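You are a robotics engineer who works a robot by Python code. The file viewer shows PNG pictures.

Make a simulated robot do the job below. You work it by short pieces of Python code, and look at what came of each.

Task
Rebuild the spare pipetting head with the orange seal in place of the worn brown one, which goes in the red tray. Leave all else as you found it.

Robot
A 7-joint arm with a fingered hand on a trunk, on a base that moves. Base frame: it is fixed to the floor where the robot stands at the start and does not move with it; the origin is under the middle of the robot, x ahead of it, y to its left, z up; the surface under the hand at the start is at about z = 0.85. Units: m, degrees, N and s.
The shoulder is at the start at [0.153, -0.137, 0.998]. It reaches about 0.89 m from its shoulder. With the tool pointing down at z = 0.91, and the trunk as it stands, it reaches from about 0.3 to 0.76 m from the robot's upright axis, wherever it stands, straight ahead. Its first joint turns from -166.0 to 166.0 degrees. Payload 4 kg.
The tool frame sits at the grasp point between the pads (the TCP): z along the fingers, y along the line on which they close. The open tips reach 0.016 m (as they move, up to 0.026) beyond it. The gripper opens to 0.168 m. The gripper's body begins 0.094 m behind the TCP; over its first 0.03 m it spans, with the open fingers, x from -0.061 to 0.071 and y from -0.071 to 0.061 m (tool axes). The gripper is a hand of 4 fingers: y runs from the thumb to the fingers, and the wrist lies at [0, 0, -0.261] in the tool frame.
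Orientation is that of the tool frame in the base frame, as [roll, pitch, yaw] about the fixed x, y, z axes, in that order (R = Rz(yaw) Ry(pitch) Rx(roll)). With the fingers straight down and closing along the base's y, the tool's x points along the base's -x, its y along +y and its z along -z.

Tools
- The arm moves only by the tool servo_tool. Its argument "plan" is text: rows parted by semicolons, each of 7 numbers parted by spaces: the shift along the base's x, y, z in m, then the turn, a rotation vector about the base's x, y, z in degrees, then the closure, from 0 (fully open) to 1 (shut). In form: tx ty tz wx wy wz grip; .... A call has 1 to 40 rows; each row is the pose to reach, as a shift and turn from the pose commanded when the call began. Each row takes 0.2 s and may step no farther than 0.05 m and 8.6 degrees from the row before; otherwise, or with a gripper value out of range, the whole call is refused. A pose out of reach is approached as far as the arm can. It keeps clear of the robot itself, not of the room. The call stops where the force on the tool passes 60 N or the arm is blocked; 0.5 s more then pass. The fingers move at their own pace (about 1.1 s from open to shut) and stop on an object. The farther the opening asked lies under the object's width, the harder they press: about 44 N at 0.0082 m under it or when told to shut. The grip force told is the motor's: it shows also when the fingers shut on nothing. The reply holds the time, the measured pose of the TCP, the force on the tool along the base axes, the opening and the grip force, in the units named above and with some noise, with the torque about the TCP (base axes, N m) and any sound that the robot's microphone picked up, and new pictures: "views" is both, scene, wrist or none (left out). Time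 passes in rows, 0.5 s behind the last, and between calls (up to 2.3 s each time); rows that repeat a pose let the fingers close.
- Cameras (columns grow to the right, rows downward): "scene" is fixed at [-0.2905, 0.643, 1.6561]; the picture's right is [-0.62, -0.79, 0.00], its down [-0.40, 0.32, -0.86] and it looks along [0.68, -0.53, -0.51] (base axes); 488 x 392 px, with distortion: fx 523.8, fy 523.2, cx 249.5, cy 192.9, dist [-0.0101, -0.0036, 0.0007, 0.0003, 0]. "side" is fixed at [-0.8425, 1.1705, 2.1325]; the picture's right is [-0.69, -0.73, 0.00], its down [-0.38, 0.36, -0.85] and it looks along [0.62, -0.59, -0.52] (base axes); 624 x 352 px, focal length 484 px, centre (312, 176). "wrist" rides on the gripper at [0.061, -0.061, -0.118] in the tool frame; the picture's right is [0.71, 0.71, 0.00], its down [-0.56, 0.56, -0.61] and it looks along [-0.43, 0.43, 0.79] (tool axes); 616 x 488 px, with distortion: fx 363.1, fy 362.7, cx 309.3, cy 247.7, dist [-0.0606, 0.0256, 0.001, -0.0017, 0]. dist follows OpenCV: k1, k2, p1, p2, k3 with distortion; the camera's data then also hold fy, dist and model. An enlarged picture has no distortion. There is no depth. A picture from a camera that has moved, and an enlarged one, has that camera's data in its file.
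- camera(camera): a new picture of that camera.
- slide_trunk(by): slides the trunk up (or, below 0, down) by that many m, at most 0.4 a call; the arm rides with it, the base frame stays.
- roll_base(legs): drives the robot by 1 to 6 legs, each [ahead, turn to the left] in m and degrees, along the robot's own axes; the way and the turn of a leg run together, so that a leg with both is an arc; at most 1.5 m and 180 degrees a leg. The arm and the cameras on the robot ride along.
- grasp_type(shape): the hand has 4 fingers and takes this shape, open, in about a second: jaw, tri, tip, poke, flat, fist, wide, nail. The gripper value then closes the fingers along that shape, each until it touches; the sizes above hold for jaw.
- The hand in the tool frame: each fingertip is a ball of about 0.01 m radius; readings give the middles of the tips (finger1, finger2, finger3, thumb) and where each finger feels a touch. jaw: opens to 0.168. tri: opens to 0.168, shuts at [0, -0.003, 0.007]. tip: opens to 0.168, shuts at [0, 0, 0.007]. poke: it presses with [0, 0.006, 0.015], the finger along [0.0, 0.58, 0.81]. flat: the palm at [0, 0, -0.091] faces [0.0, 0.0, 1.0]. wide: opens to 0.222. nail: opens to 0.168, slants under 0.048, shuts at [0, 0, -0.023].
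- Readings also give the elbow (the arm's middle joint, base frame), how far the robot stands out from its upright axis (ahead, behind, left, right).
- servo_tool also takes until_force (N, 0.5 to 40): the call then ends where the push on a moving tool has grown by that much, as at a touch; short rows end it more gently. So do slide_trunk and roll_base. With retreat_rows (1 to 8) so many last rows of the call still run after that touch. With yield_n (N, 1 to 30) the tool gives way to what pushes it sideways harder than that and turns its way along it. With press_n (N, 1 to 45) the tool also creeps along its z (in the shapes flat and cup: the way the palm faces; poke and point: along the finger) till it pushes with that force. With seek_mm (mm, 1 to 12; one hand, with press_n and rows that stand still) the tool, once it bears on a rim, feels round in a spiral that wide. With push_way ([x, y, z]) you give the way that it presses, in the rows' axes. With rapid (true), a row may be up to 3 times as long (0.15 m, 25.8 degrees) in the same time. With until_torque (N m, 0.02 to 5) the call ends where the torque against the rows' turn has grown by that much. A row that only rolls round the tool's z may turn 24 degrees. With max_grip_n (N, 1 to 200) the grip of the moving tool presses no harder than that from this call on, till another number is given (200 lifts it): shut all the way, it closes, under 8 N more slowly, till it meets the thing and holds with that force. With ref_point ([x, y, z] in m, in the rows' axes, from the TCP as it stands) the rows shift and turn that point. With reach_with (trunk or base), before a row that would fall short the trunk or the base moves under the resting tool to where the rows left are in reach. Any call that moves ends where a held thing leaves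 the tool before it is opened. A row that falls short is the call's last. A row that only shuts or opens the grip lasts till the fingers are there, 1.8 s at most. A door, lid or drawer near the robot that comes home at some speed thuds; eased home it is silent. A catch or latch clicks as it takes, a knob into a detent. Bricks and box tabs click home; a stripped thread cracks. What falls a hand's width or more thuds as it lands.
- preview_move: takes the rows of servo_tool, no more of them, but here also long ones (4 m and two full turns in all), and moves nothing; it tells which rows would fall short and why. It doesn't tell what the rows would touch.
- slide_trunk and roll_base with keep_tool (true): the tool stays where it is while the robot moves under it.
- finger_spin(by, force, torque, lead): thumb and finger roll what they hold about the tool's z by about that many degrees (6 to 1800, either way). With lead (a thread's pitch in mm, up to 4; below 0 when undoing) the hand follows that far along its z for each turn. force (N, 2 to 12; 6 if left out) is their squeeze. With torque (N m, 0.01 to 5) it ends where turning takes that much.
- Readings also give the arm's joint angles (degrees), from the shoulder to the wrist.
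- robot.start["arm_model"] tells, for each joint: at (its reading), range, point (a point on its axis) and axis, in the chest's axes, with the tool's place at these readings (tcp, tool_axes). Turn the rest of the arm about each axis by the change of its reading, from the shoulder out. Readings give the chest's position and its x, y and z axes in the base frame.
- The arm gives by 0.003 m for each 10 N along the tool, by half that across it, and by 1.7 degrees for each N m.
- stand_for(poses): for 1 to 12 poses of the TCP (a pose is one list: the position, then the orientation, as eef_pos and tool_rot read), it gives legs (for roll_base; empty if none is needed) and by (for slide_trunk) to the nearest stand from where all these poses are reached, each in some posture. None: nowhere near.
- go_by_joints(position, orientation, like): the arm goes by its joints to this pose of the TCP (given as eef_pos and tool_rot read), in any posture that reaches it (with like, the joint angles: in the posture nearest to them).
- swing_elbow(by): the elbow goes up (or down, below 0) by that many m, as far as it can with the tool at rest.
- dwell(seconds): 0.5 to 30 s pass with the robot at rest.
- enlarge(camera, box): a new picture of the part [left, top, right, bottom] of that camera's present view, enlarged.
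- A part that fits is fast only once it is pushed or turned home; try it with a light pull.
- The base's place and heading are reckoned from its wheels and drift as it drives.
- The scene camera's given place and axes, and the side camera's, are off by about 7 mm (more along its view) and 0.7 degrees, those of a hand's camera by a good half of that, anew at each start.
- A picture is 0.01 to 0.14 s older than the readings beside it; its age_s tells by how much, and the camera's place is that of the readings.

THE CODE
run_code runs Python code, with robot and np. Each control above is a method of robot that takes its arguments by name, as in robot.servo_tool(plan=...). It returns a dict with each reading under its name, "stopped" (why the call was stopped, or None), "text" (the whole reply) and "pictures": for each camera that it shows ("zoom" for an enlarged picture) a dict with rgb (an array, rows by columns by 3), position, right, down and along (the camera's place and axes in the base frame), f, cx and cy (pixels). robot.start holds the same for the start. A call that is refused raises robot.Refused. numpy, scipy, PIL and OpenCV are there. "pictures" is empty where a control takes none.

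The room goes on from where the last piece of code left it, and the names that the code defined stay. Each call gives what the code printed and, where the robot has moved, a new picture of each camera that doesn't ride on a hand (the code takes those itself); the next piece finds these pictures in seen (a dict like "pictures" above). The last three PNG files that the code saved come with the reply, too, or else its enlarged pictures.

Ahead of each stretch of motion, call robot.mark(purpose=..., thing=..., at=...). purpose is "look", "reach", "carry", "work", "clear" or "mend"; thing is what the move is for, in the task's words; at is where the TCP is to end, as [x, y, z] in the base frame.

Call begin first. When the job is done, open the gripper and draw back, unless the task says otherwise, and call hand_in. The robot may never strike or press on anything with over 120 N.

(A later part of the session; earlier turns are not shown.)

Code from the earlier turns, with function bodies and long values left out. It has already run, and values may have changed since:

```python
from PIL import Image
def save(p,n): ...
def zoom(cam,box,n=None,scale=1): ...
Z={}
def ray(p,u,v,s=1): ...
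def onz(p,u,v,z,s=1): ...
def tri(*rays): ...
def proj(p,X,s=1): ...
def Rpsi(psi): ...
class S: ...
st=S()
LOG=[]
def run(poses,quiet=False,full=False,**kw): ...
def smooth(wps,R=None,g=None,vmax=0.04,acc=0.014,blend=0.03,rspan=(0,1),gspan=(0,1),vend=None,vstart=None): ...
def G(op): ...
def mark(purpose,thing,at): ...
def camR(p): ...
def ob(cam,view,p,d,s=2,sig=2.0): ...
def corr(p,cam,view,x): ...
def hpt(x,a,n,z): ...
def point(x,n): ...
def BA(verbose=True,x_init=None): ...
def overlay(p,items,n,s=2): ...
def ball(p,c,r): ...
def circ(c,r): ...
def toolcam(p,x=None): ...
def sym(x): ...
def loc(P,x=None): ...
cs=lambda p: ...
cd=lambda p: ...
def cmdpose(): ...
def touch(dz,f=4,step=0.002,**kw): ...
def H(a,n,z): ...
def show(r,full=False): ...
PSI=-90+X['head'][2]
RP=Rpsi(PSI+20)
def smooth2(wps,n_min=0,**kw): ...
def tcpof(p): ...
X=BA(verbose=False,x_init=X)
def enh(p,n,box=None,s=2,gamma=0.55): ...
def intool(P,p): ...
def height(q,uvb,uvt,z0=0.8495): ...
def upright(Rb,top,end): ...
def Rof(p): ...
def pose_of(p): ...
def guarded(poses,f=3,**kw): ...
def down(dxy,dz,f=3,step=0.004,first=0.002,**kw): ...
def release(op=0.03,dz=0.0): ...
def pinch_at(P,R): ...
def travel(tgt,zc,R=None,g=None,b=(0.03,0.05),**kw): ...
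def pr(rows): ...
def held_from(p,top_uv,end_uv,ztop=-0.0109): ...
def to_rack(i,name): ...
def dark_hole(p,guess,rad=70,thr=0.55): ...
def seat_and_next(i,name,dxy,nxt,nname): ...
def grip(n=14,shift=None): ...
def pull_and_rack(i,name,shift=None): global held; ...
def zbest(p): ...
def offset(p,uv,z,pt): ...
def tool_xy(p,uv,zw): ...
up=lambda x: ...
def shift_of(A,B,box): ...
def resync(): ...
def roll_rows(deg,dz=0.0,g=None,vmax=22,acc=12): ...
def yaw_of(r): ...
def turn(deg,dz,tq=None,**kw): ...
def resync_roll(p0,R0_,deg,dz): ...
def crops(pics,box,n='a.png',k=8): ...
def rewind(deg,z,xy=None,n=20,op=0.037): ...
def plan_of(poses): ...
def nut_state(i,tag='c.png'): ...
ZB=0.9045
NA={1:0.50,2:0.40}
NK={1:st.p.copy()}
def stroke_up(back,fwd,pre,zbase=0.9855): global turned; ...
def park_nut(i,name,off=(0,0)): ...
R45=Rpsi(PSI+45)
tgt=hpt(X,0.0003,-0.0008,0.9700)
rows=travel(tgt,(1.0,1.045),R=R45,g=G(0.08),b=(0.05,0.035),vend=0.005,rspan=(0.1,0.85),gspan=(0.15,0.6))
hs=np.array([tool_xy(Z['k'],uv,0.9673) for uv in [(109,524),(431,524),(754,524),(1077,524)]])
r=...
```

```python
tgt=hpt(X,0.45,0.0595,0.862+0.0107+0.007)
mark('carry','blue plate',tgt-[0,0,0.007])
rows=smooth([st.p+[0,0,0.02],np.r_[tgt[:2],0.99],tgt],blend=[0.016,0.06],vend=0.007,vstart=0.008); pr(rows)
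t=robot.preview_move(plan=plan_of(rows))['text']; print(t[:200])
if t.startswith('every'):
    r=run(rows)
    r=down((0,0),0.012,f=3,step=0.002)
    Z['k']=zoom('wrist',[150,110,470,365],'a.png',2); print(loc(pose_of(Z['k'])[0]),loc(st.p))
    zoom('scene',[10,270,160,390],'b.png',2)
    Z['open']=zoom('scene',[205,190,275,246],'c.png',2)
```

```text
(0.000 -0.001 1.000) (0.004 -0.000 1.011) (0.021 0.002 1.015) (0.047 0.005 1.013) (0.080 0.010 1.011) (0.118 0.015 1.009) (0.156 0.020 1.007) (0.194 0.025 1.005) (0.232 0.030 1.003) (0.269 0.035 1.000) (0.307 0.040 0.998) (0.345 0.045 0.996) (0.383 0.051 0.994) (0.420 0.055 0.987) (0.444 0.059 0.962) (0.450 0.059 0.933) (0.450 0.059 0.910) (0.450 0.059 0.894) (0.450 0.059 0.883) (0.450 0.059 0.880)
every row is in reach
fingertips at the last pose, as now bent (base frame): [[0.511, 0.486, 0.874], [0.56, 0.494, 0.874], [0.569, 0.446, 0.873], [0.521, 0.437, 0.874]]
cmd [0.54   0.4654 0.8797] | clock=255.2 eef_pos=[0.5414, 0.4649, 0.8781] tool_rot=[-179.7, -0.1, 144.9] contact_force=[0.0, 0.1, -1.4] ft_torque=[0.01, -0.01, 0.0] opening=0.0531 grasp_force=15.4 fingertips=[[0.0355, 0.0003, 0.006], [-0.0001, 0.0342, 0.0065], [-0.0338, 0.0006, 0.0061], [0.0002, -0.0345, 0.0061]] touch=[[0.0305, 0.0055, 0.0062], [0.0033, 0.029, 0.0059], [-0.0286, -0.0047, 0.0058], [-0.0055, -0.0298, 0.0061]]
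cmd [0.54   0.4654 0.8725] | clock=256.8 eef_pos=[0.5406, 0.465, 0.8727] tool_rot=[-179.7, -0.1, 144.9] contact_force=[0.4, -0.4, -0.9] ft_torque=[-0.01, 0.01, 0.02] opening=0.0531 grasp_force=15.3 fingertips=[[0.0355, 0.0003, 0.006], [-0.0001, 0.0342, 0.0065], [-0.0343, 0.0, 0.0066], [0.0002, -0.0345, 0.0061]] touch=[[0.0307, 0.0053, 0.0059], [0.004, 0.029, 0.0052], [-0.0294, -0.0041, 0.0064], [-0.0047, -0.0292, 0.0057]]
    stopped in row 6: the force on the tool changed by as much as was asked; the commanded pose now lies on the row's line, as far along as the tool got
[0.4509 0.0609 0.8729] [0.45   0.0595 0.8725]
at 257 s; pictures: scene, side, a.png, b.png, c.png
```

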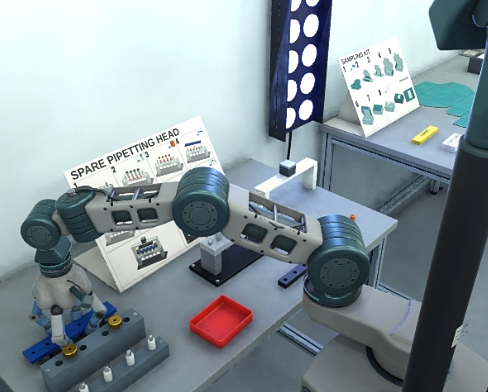

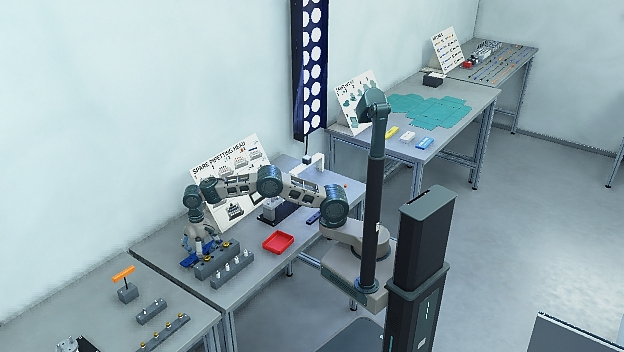

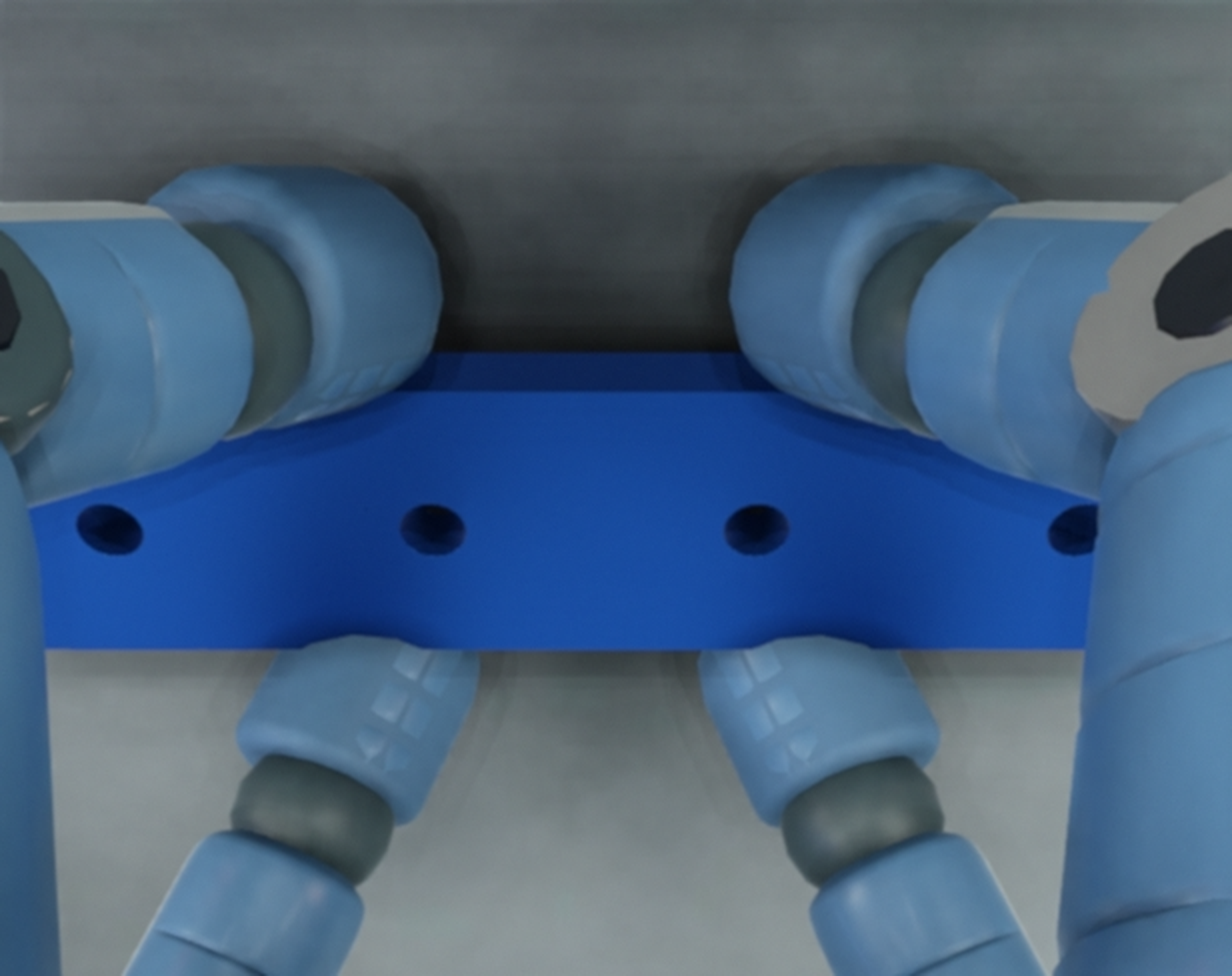

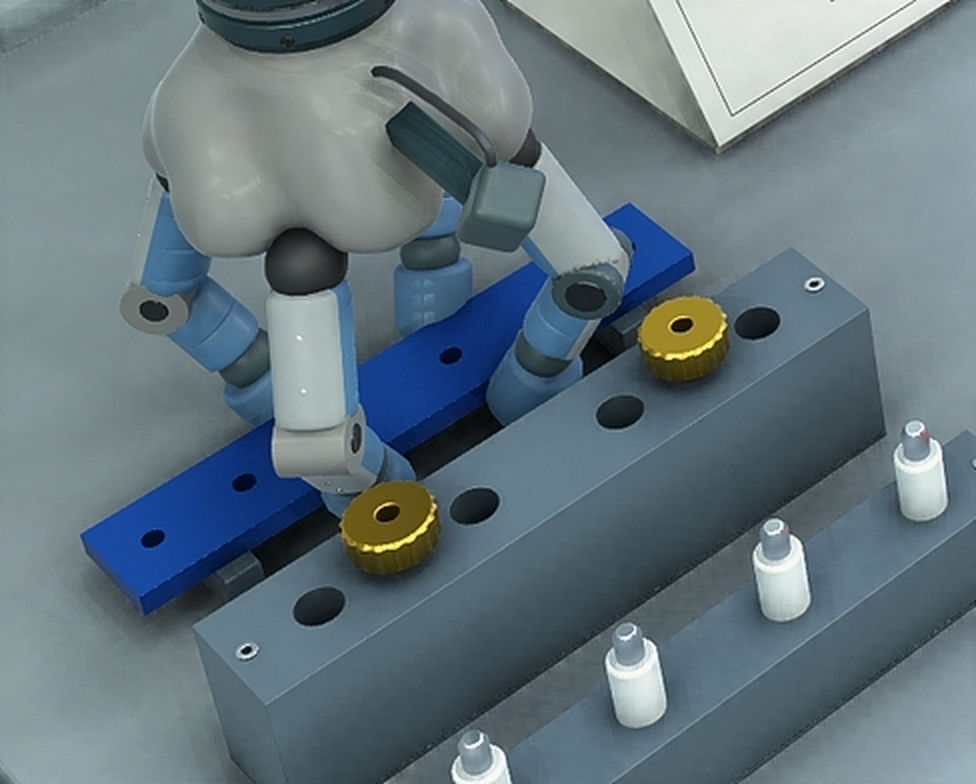

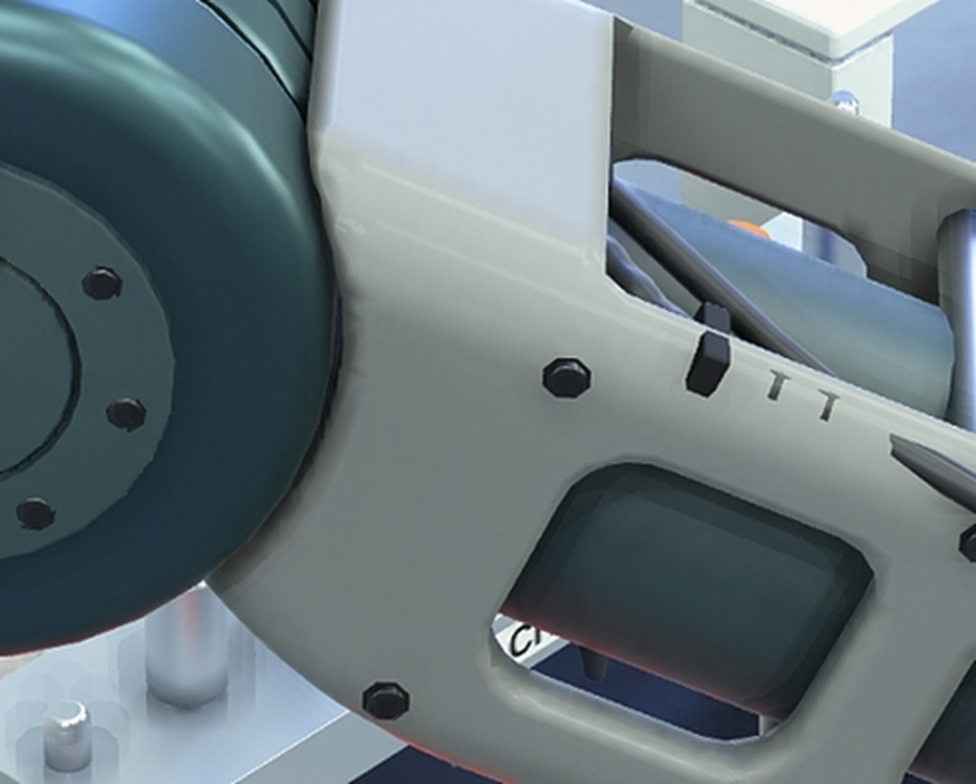

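```python
P_PLPARK=st.p.copy(); print(LOG[-1]['elbow'])
mark('clear','blue plate',st.p+[0,0,0.06])
release(0.068,dz=-0.0002)
tgt=hpt(X,-0.018,-0.0005,1.015)
mark('reach','worn brown seal',hpt(X,-0.018,0,0.962))
rows=smooth([np.r_[st.p[:2],1.0],hpt(X,0.06,0.005,1.04),tgt],R=RP,blend=[0.04,0.05],rspan=(0.25,0.9),vend=0.008); pr(rows)
r=run(rows)
r=robot.grasp_type(shape='tip'); st.g=0; show(r)
Z['k']=zoom('wrist',[180,110,440,316],'a.png',2); print(loc(pose_of(Z['k'])[0]),loc(st.p))
Z['open']=zoom('scene',[205,190,275,246],'c.png',2)
Z['seal']=zoom('scene',[335,203,370,231],'b.png',2)
```

```text
[0.367, 0.2431, 1.184]
cmd [0.54   0.4654 0.8723] | clock=257.8 eef_pos=[0.5407, 0.4653, 0.8725] tool_rot=[-179.8, -0.1, 144.9] contact_force=[0.8, -0.3, 0.2] ft_torque=[0.01, -0.03, -0.02] opening=0.0702 grasp_force=0.0 fingertips=[[0.0436, -0.0007, 0.0058], [-0.0002, 0.0441, 0.007], [-0.0441, 0.0002, 0.0069], [-0.0003, -0.0436, 0.0058]]
(0.450 0.059 0.880) (0.450 0.059 0.901) (0.450 0.059 0.935) (0.449 0.059 0.974) (0.424 0.056 1.001) (0.386 0.051 1.007) (0.347 0.045 1.011) (0.309 0.040 1.015) (0.270 0.034 1.018) (0.232 0.029 1.022) (0.193 0.024 1.026) (0.155 0.018 1.030) (0.116 0.013 1.034) (0.078 0.008 1.036) (0.043 0.004 1.032) (0.016 0.002 1.026) (-0.002 0.001 1.020) (-0.014 -0.000 1.016) (-0.018 -0.001 1.015)
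cmd [ 0.5627 -0.0059  1.015 ] | clock=262.0 eef_pos=[0.5628, -0.0061, 1.016] tool_rot=[-179.9, -0.2, 120.2] contact_force=[0.7, 0.0, -0.7] ft_torque=[0.0, 0.0, 0.01] opening=0.0699 grasp_force=0.1 fingertips=[[0.0436, -0.0007, 0.0058], [-0.0002, 0.0441, 0.007], [-0.0441, 0.0002, 0.0069], [-0.0003, -0.0436, 0.0058]]
cmd [ 0.5627 -0.0059  1.015 ] | clock=262.9 eef_pos=[0.5628, -0.0057, 1.0162] tool_rot=[-179.9, -0.1, 120.2] contact_force=[0.4, -0.1, 0.2] ft_torque=[0.01, 0.0, -0.02] opening=0.168 grasp_force=0.1 fingertips=[[0.1205, 0.0001, -0.0103], [-0.0001, 0.092, 0.0072], [-0.1191, 0.0007, -0.0092], [0.0004, -0.0939, 0.0068]]
[-0.0175  0.0004  1.0148] [-0.018  -0.0005  1.015 ]
at 263 s; pictures: scene, side, a.png, c.png, b.png
```

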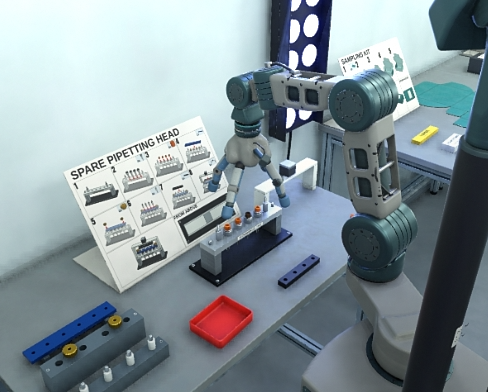

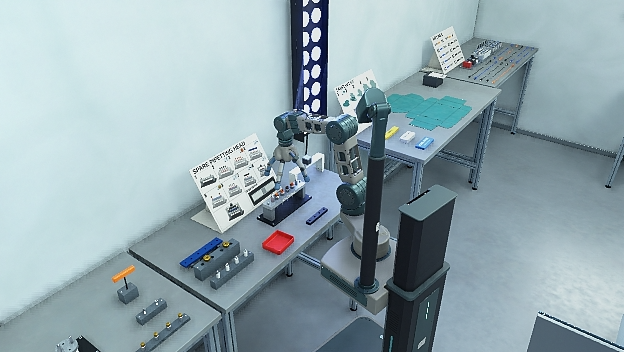

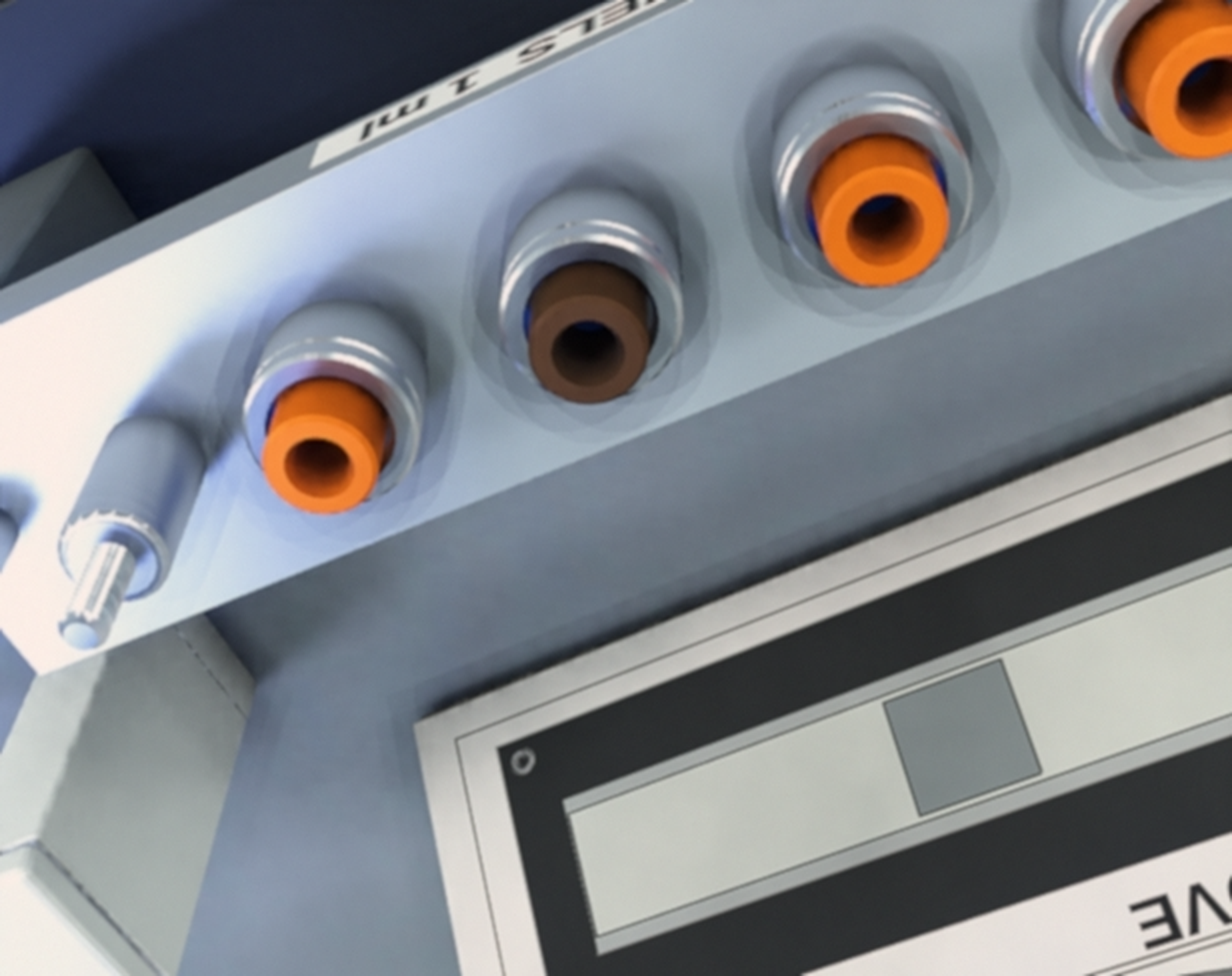

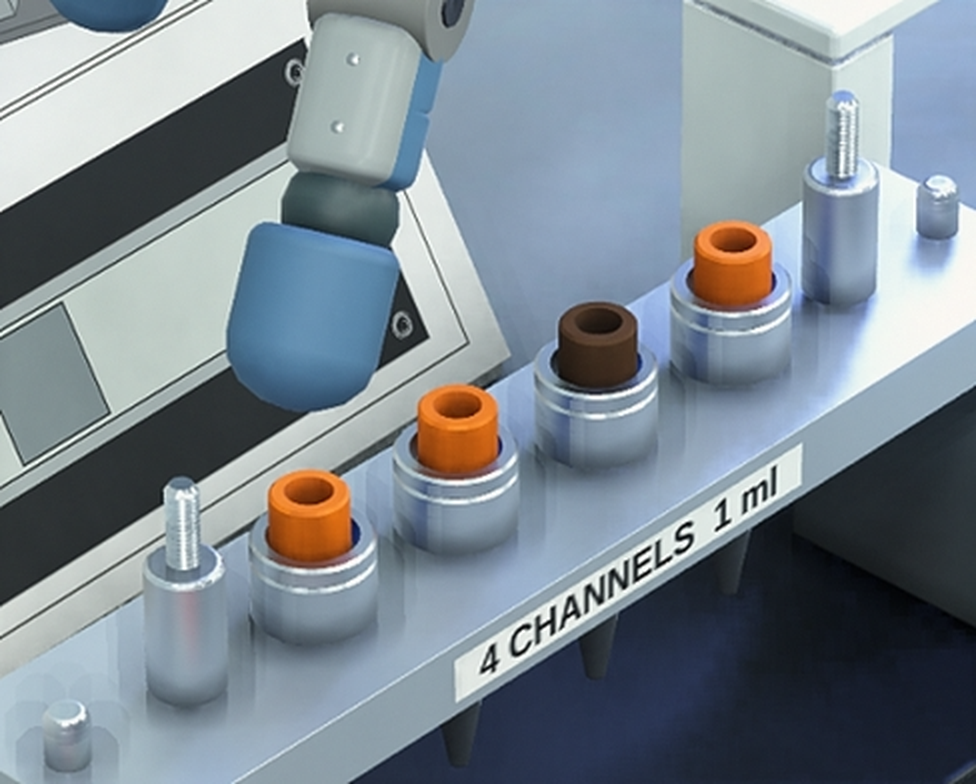

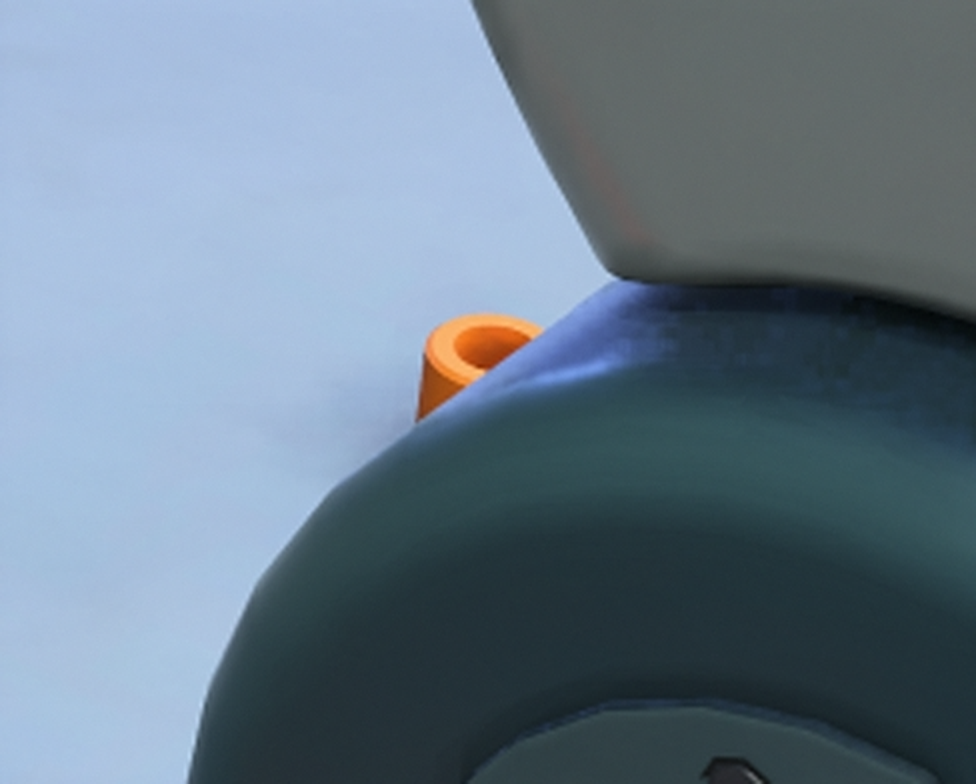

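```python
def zaxis(q,uv,a,n=0.0):
    B=hpt(X,a,n,0); o,d=ray(q,*uv,2); s=(B[:2]-o[:2])@d[:2]/(d[:2]@d[:2]); return loc(o+s*d)
q=cs(Z['open']); qw=corr(Z['k'],'wrist',None,X)
for a,uv in [(0.054,(310,490)),(0.018,(457,404)),(-0.018,(598,321)),(-0.054,(733,240))]: print('seal top',zaxis(q,uv,a))
print('stud top',zaxis(q,(181,484),0.0841),zaxis(q,(843,97),-0.0841),'post top',zaxis(q,(183,568),0.0841))
print('stereo brown',loc(tri(ray(q,598,321,2),ray(qw,588,348,2))[0]))
ZS=zaxis(q,(598,321),-0.018)[2]
items=[]
for a in (0.054,0.018,-0.018,-0.054):
    items+=[(circ(hpt(X,a,0,ZS),0.0065),(0,255,0),True),(circ(hpt(X,a,0,0.9485),0.0102),(255,0,0),True),(circ(hpt(X,a,0,0.9485),0.0078),(255,255,0),True)]
overlay(q,items,'a.png')
q4=cs(Z['s4']); P=onz(q4,386,295,0.8625,2); print(loc(P))
overlay(q4,[(circ(np.r_[P[:2],0.8625],0.0065),(0,255,0),True),(circ(np.r_[P[:2],0.8495],0.0065),(0,0,255),True)],'b.png',s=4)
im=Image.open('b.png').crop((560,450,1000,850)); im.resize((880,800)).save('b.png')
```

```text
seal top [ 0.054  -0.      0.9584]
seal top [ 0.0178 -0.0002  0.9583]
seal top [-0.0182 -0.0003  0.9582]
seal top [-0.0542 -0.0002  0.9582]
stud top [ 0.0841 -0.      0.9749] [-0.0841  0.      0.9748] post top [0.0842 0.0001 0.9578]
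stereo brown [-0.0159 -0.0027  0.9603]
[-0.3139 -0.1242  0.8625]
at 263 s; pictures: a.png, b.png
```

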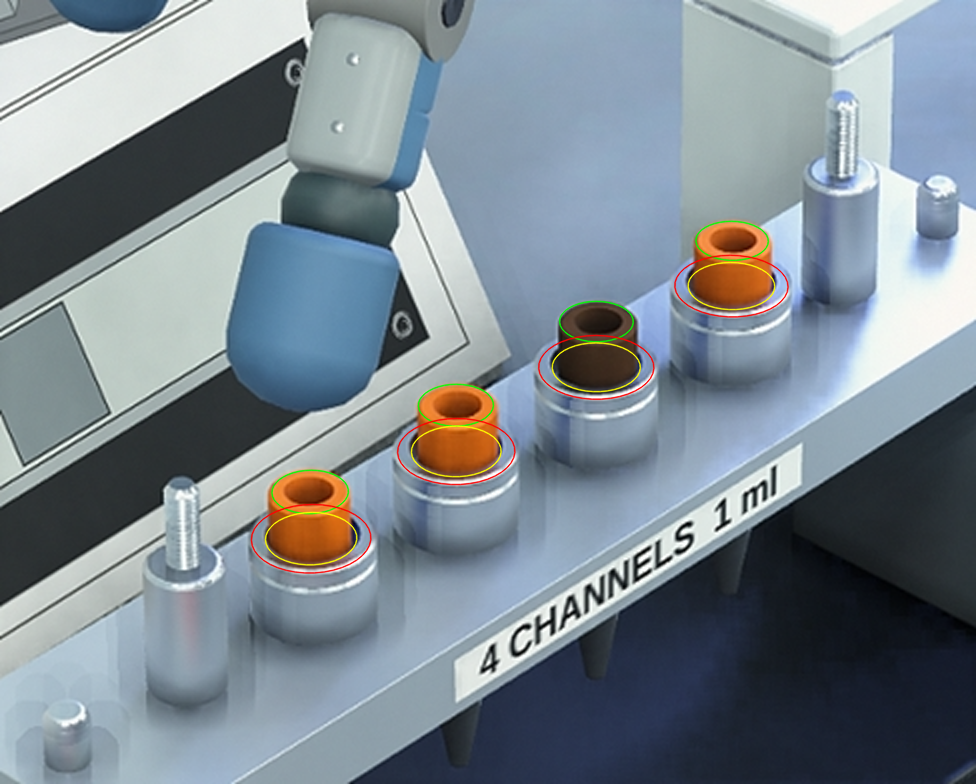

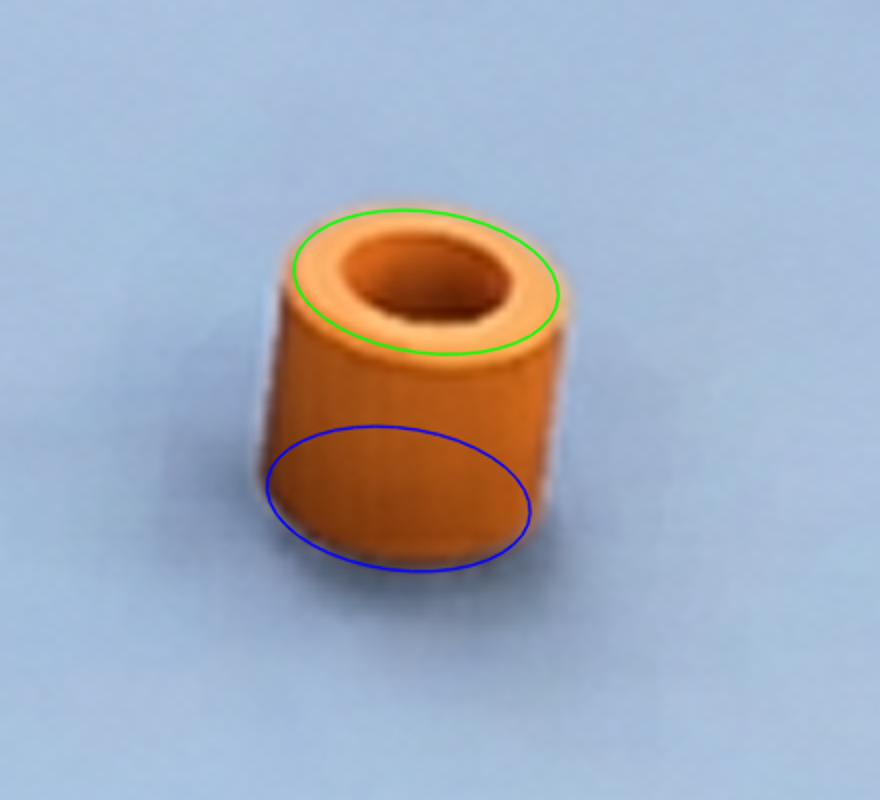

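```python
tgt=pinch_at(hpt(X,-0.018,-0.0004,0.9630),RP)
mark('reach','worn brown seal',tgt)
rows=smooth([tgt],g=G(0.028),gspan=(0,0.02),vmax=0.011,acc=0.005,vend=0.003); print(len(rows))
r=run(rows)
Z['k']=zoom('wrist',[200,120,420,300],'a.png',2); print(loc(pose_of(Z['k'])[0]),loc(st.p))
Z['ks']=zoom('scene',[205,190,275,246],'c.png',2)
```

```text
8
cmd [ 0.5627 -0.0063  0.963 ] | clock=265.0 eef_pos=[0.5624, -0.0057, 0.9624] tool_rot=[-179.9, -0.1, 120.2] contact_force=[-0.4, -0.7, -0.8] ft_torque=[-0.02, 0.04, -0.03] opening=0.0314 grasp_force=4.1 fingertips=[[0.1241, 0.0003, -0.0123], [0.0008, 0.026, 0.0066], [-0.1243, -0.0003, -0.0135], [0.0002, -0.0248, 0.0074]]
[-0.0176  0.0005  0.9637] [-0.0184 -0.0006  0.963 ]
at 265 s; pictures: scene, side, a.png, c.png
```

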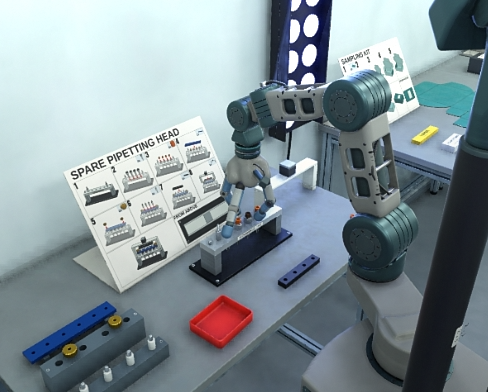

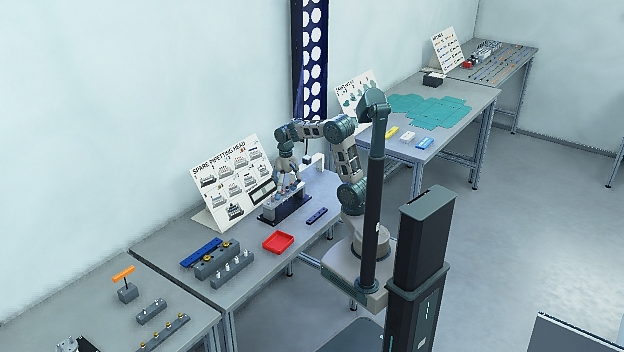

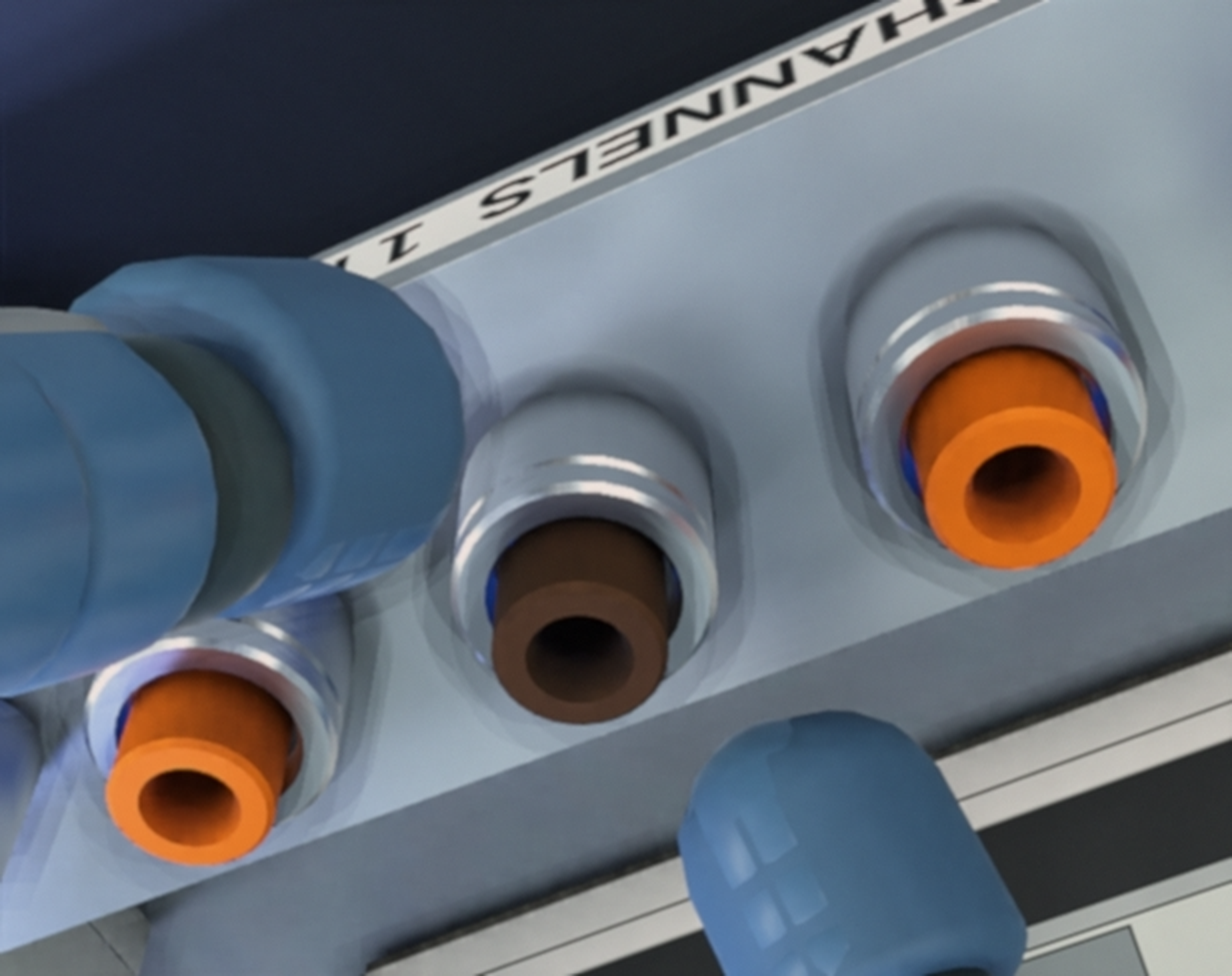

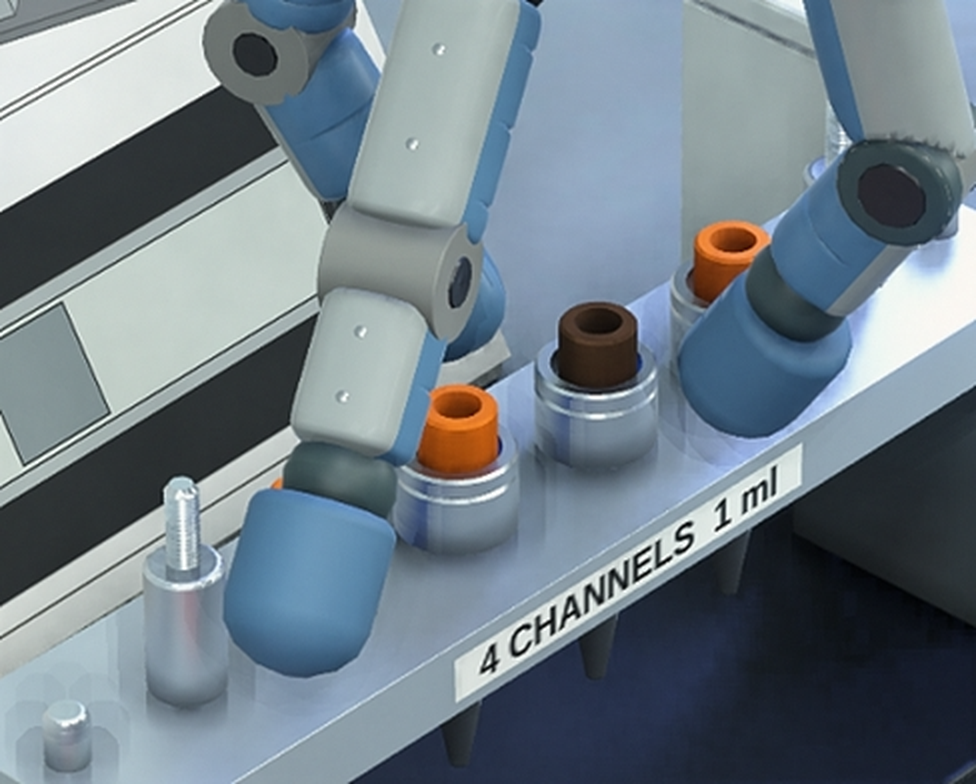

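```python
t=tool_xy(Z['k'],(580,657),0.9583); print(t)
p=st.p+st.R@np.array([t[0]*0.85,t[1]*0.7,0.0003])
r=run([(p,st.R,st.g),(p,st.R,1.0)],max_grip_n=8)
if r['grasp_force']<5: r=run([(p,st.R,1.0)])
Z['sg']=zoom('wrist',[200,120,420,300],'a.png',2); print(loc(pose_of(Z['sg'])[0]),loc(st.p))
Z['ks']=zoom('scene',[205,190,275,246],'c.png',2)
```

```text
[ 0.0015 -0.0011  0.0048]
cmd [ 0.5615 -0.0056  0.9627] | clock=266.6 eef_pos=[0.5617, -0.0058, 0.9634] tool_rot=[-179.9, -0.1, 120.2] contact_force=[0.3, -0.2, 3.5] ft_torque=[0.02, -0.01, 0.0] opening=0.017 grasp_force=7.3 fingertips=[[0.1171, -0.0003, -0.0076], [-0.0001, 0.0148, 0.0051], [-0.1183, -0.0004, -0.0073], [-0.0002, -0.0145, 0.0046]] touch=[None, [0.0, 0.0092, 0.0081], None, [0.0001, -0.0083, 0.0085]]
[-0.017  -0.002   0.9635] [-0.0175 -0.0017  0.9627]
at 267 s; pictures: scene, side, a.png, c.png
```

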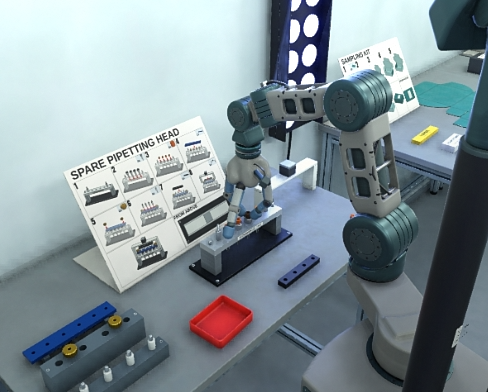

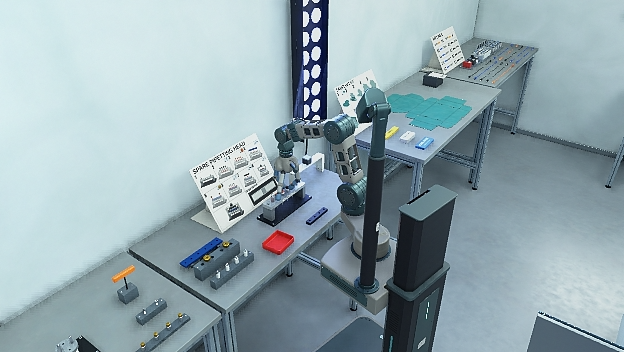

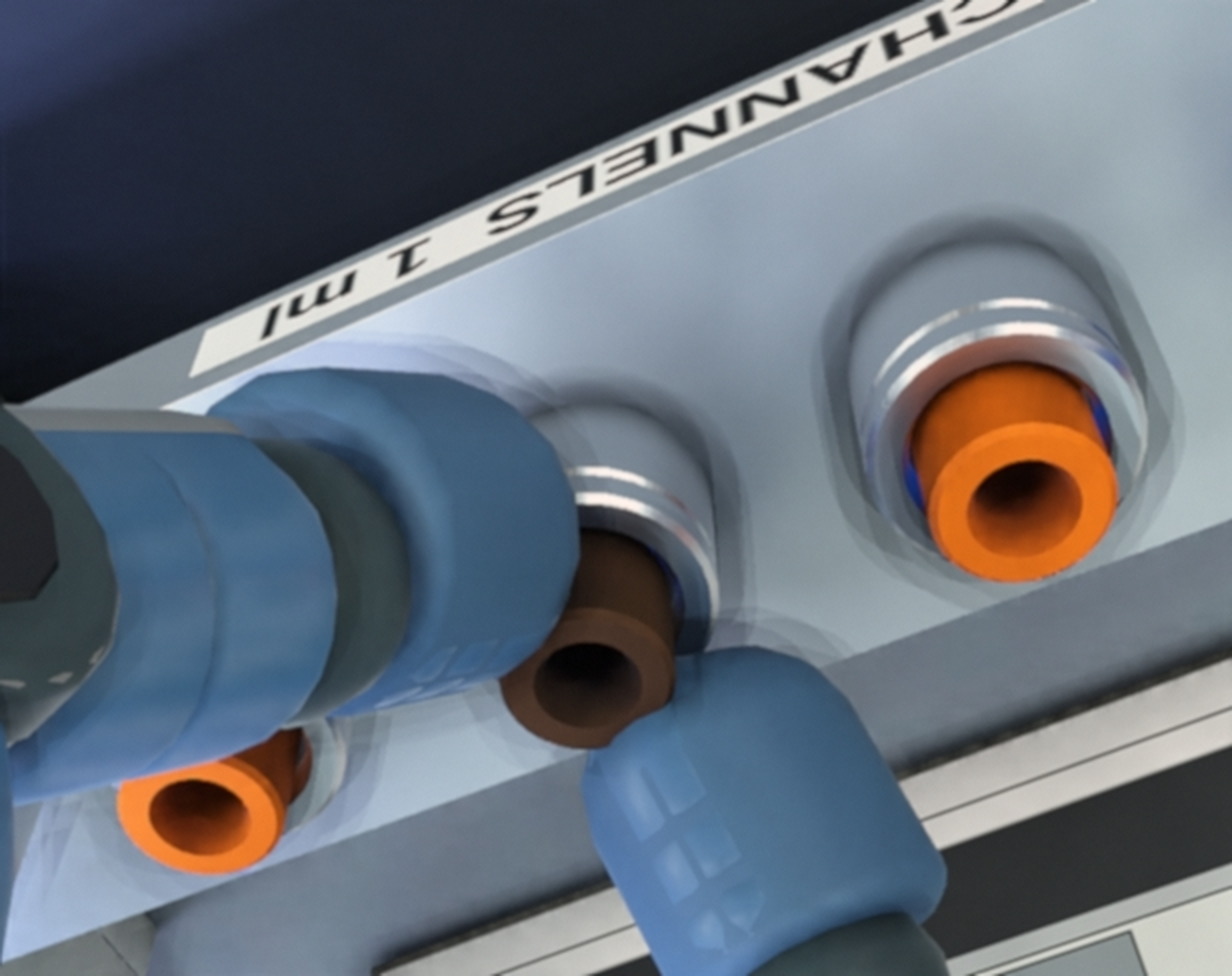

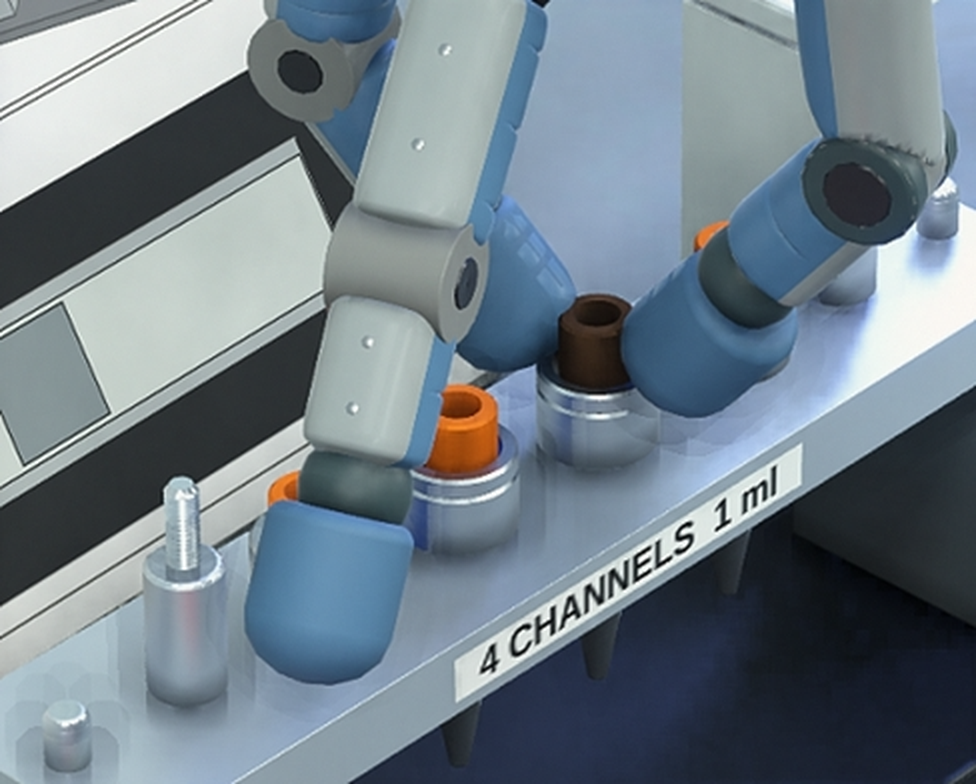

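```python
P_SEAL=st.p.copy()
mark('carry','worn brown seal',st.p+[0,0,0.025])
r=run([(st.p+[0,0,z],st.R,1.0) for z in (0.002,0.006,0.012,0.019,0.024,0.026)])
Z['su']=zoom('wrist',[200,120,420,300],'a.png',2); print(loc(pose_of(Z['su'])[0]),loc(st.p))
Z['ks']=zoom('scene',[205,190,275,246],'c.png',2)
Z['tray']=zoom('scene',[180,285,265,355],'b.png',2)
```

```text
cmd [ 0.5615 -0.0056  0.9887] | clock=268.3 eef_pos=[0.5619, -0.0056, 0.9898] tool_rot=[-179.9, -0.1, 120.2] contact_force=[0.3, -0.6, -0.3] ft_torque=[0.03, 0.0, 0.02] opening=0.0127 grasp_force=8.1 fingertips=[[0.0975, 0.0001, 0.0047], [0.0001, 0.0141, 0.0052], [-0.0977, 0.0001, 0.0048], [0.0007, -0.0135, 0.006]] touch=[None, [-0.0006, 0.0061, 0.0053], None, [-0.0005, -0.0068, 0.006]]
[-0.0169  0.0001  0.9887] [-0.0175 -0.0017  0.9887]
at 268 s; pictures: scene, side, a.png, c.png, b.png
```

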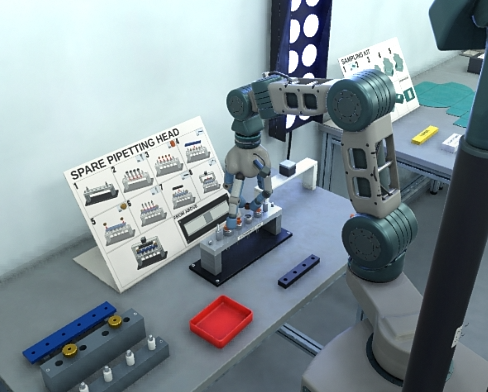

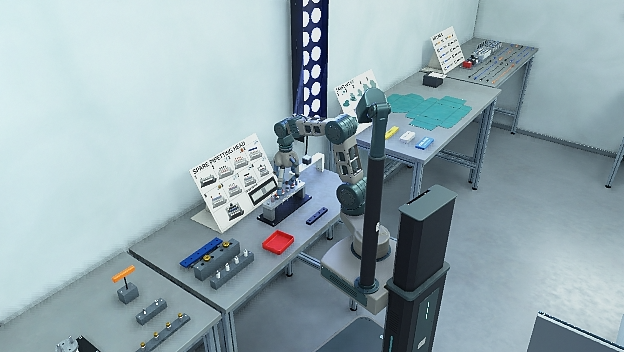

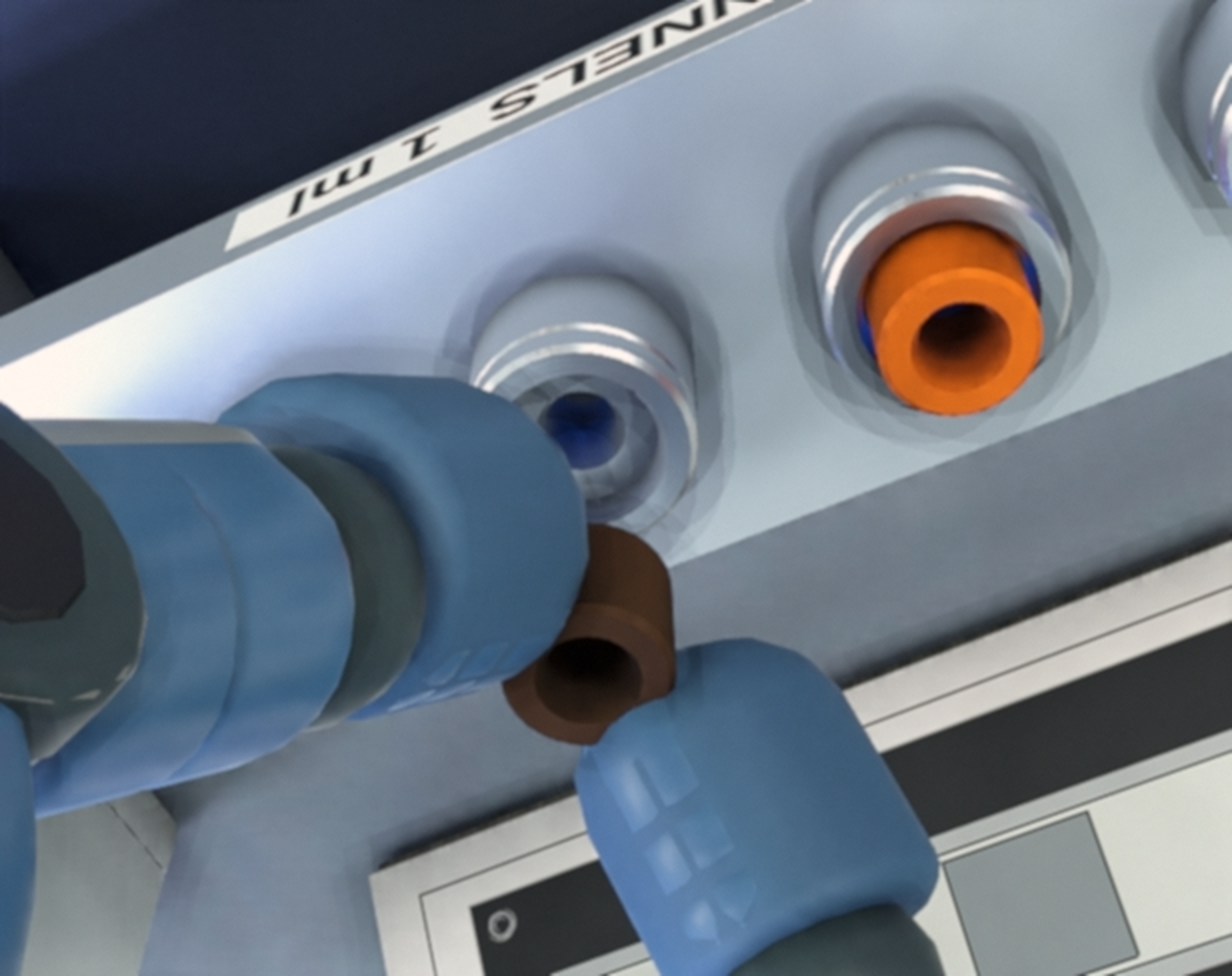

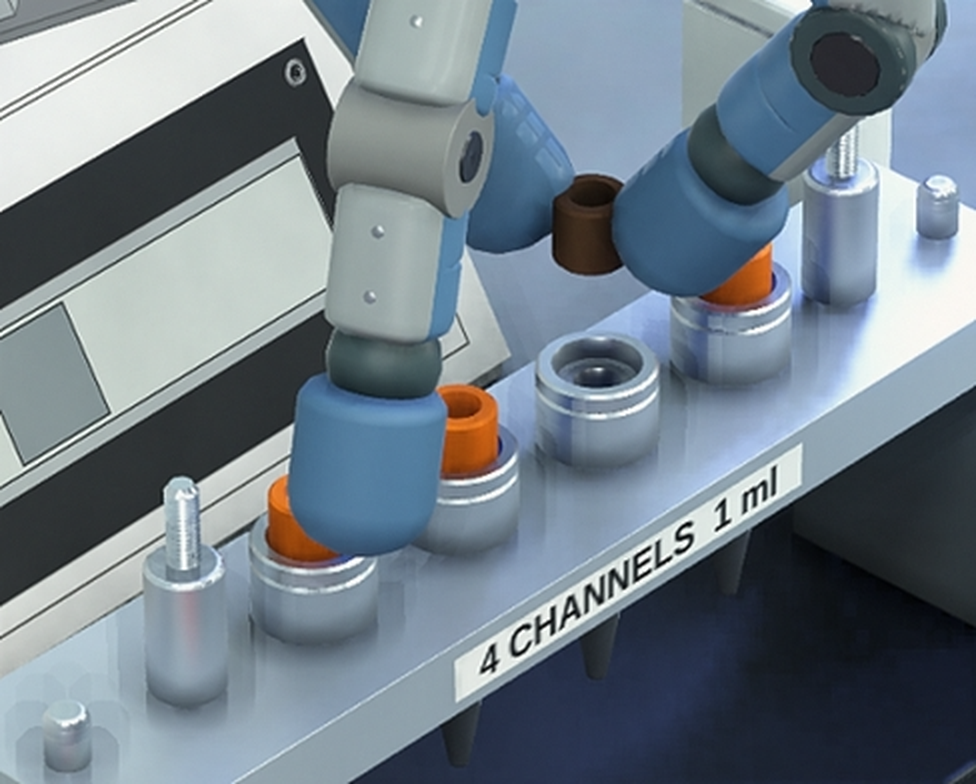

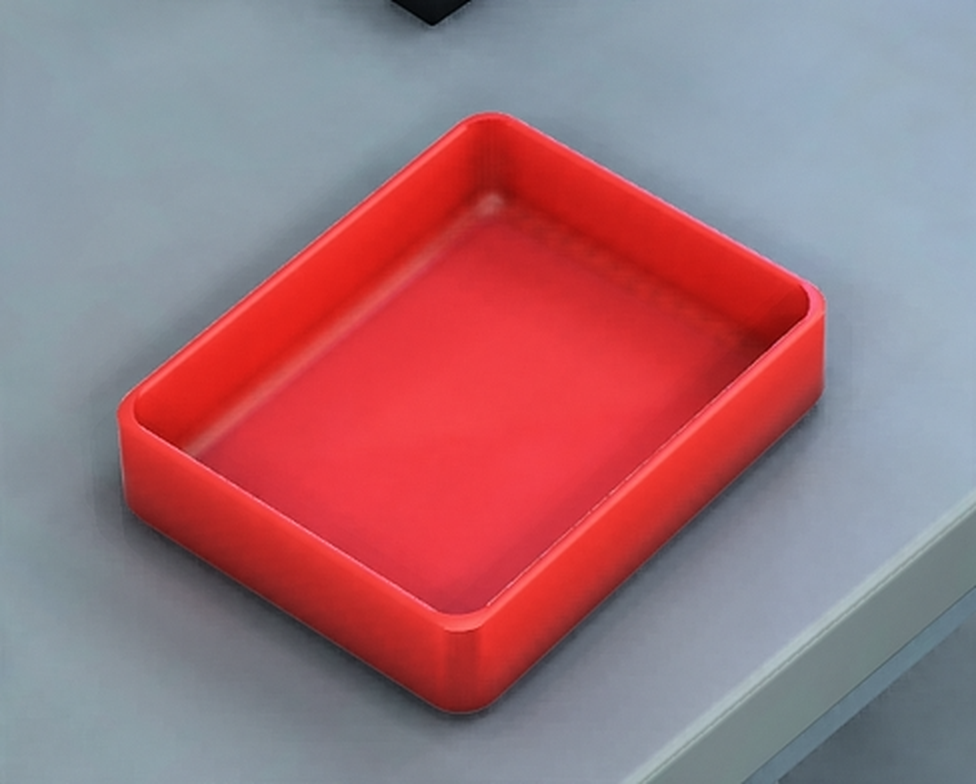

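```python
q=cs(Z['tray'])
B,T_=height(q,(462,714),(462,631)); print(loc(B),loc(T_)); zt_=T_[2]
def line(u1,u2): 
    a,b=loc(onz(q,*u1,zt_,2)),loc(onz(q,*u2,zt_,2)); return a,b,np.degrees(np.arctan2(b[1]-a[1],b[0]-a[0]))
print('back inner',line((150,392),(460,132)))
print('front inner',line((500,597),(795,329)))
print('left inner',line((150,432),(430,607)))
print('right inner',line((510,125),(795,282)))
```

```text
[ 0.2663 -0.1857  0.8495] [ 0.2659 -0.1861  0.8706]
back inner (array([ 0.2638, -0.1012,  0.8706]), array([ 0.1743, -0.0934,  0.8706]), np.float64(175.05671683285516))
front inner (array([ 0.2556, -0.1854,  0.8706]), array([ 0.1696, -0.179 ,  0.8706]), np.float64(175.71363263483246))
left inner (array([ 0.2708, -0.1088,  0.8706]), array([ 0.2658, -0.1778,  0.8706]), np.float64(-94.13440828766856))
right inner (array([ 0.1661, -0.0993,  0.8706]), array([ 0.1603, -0.1705,  0.8706]), np.float64(-94.6603320175791))
at 268 s; pictures: none, as the robot has not moved
```

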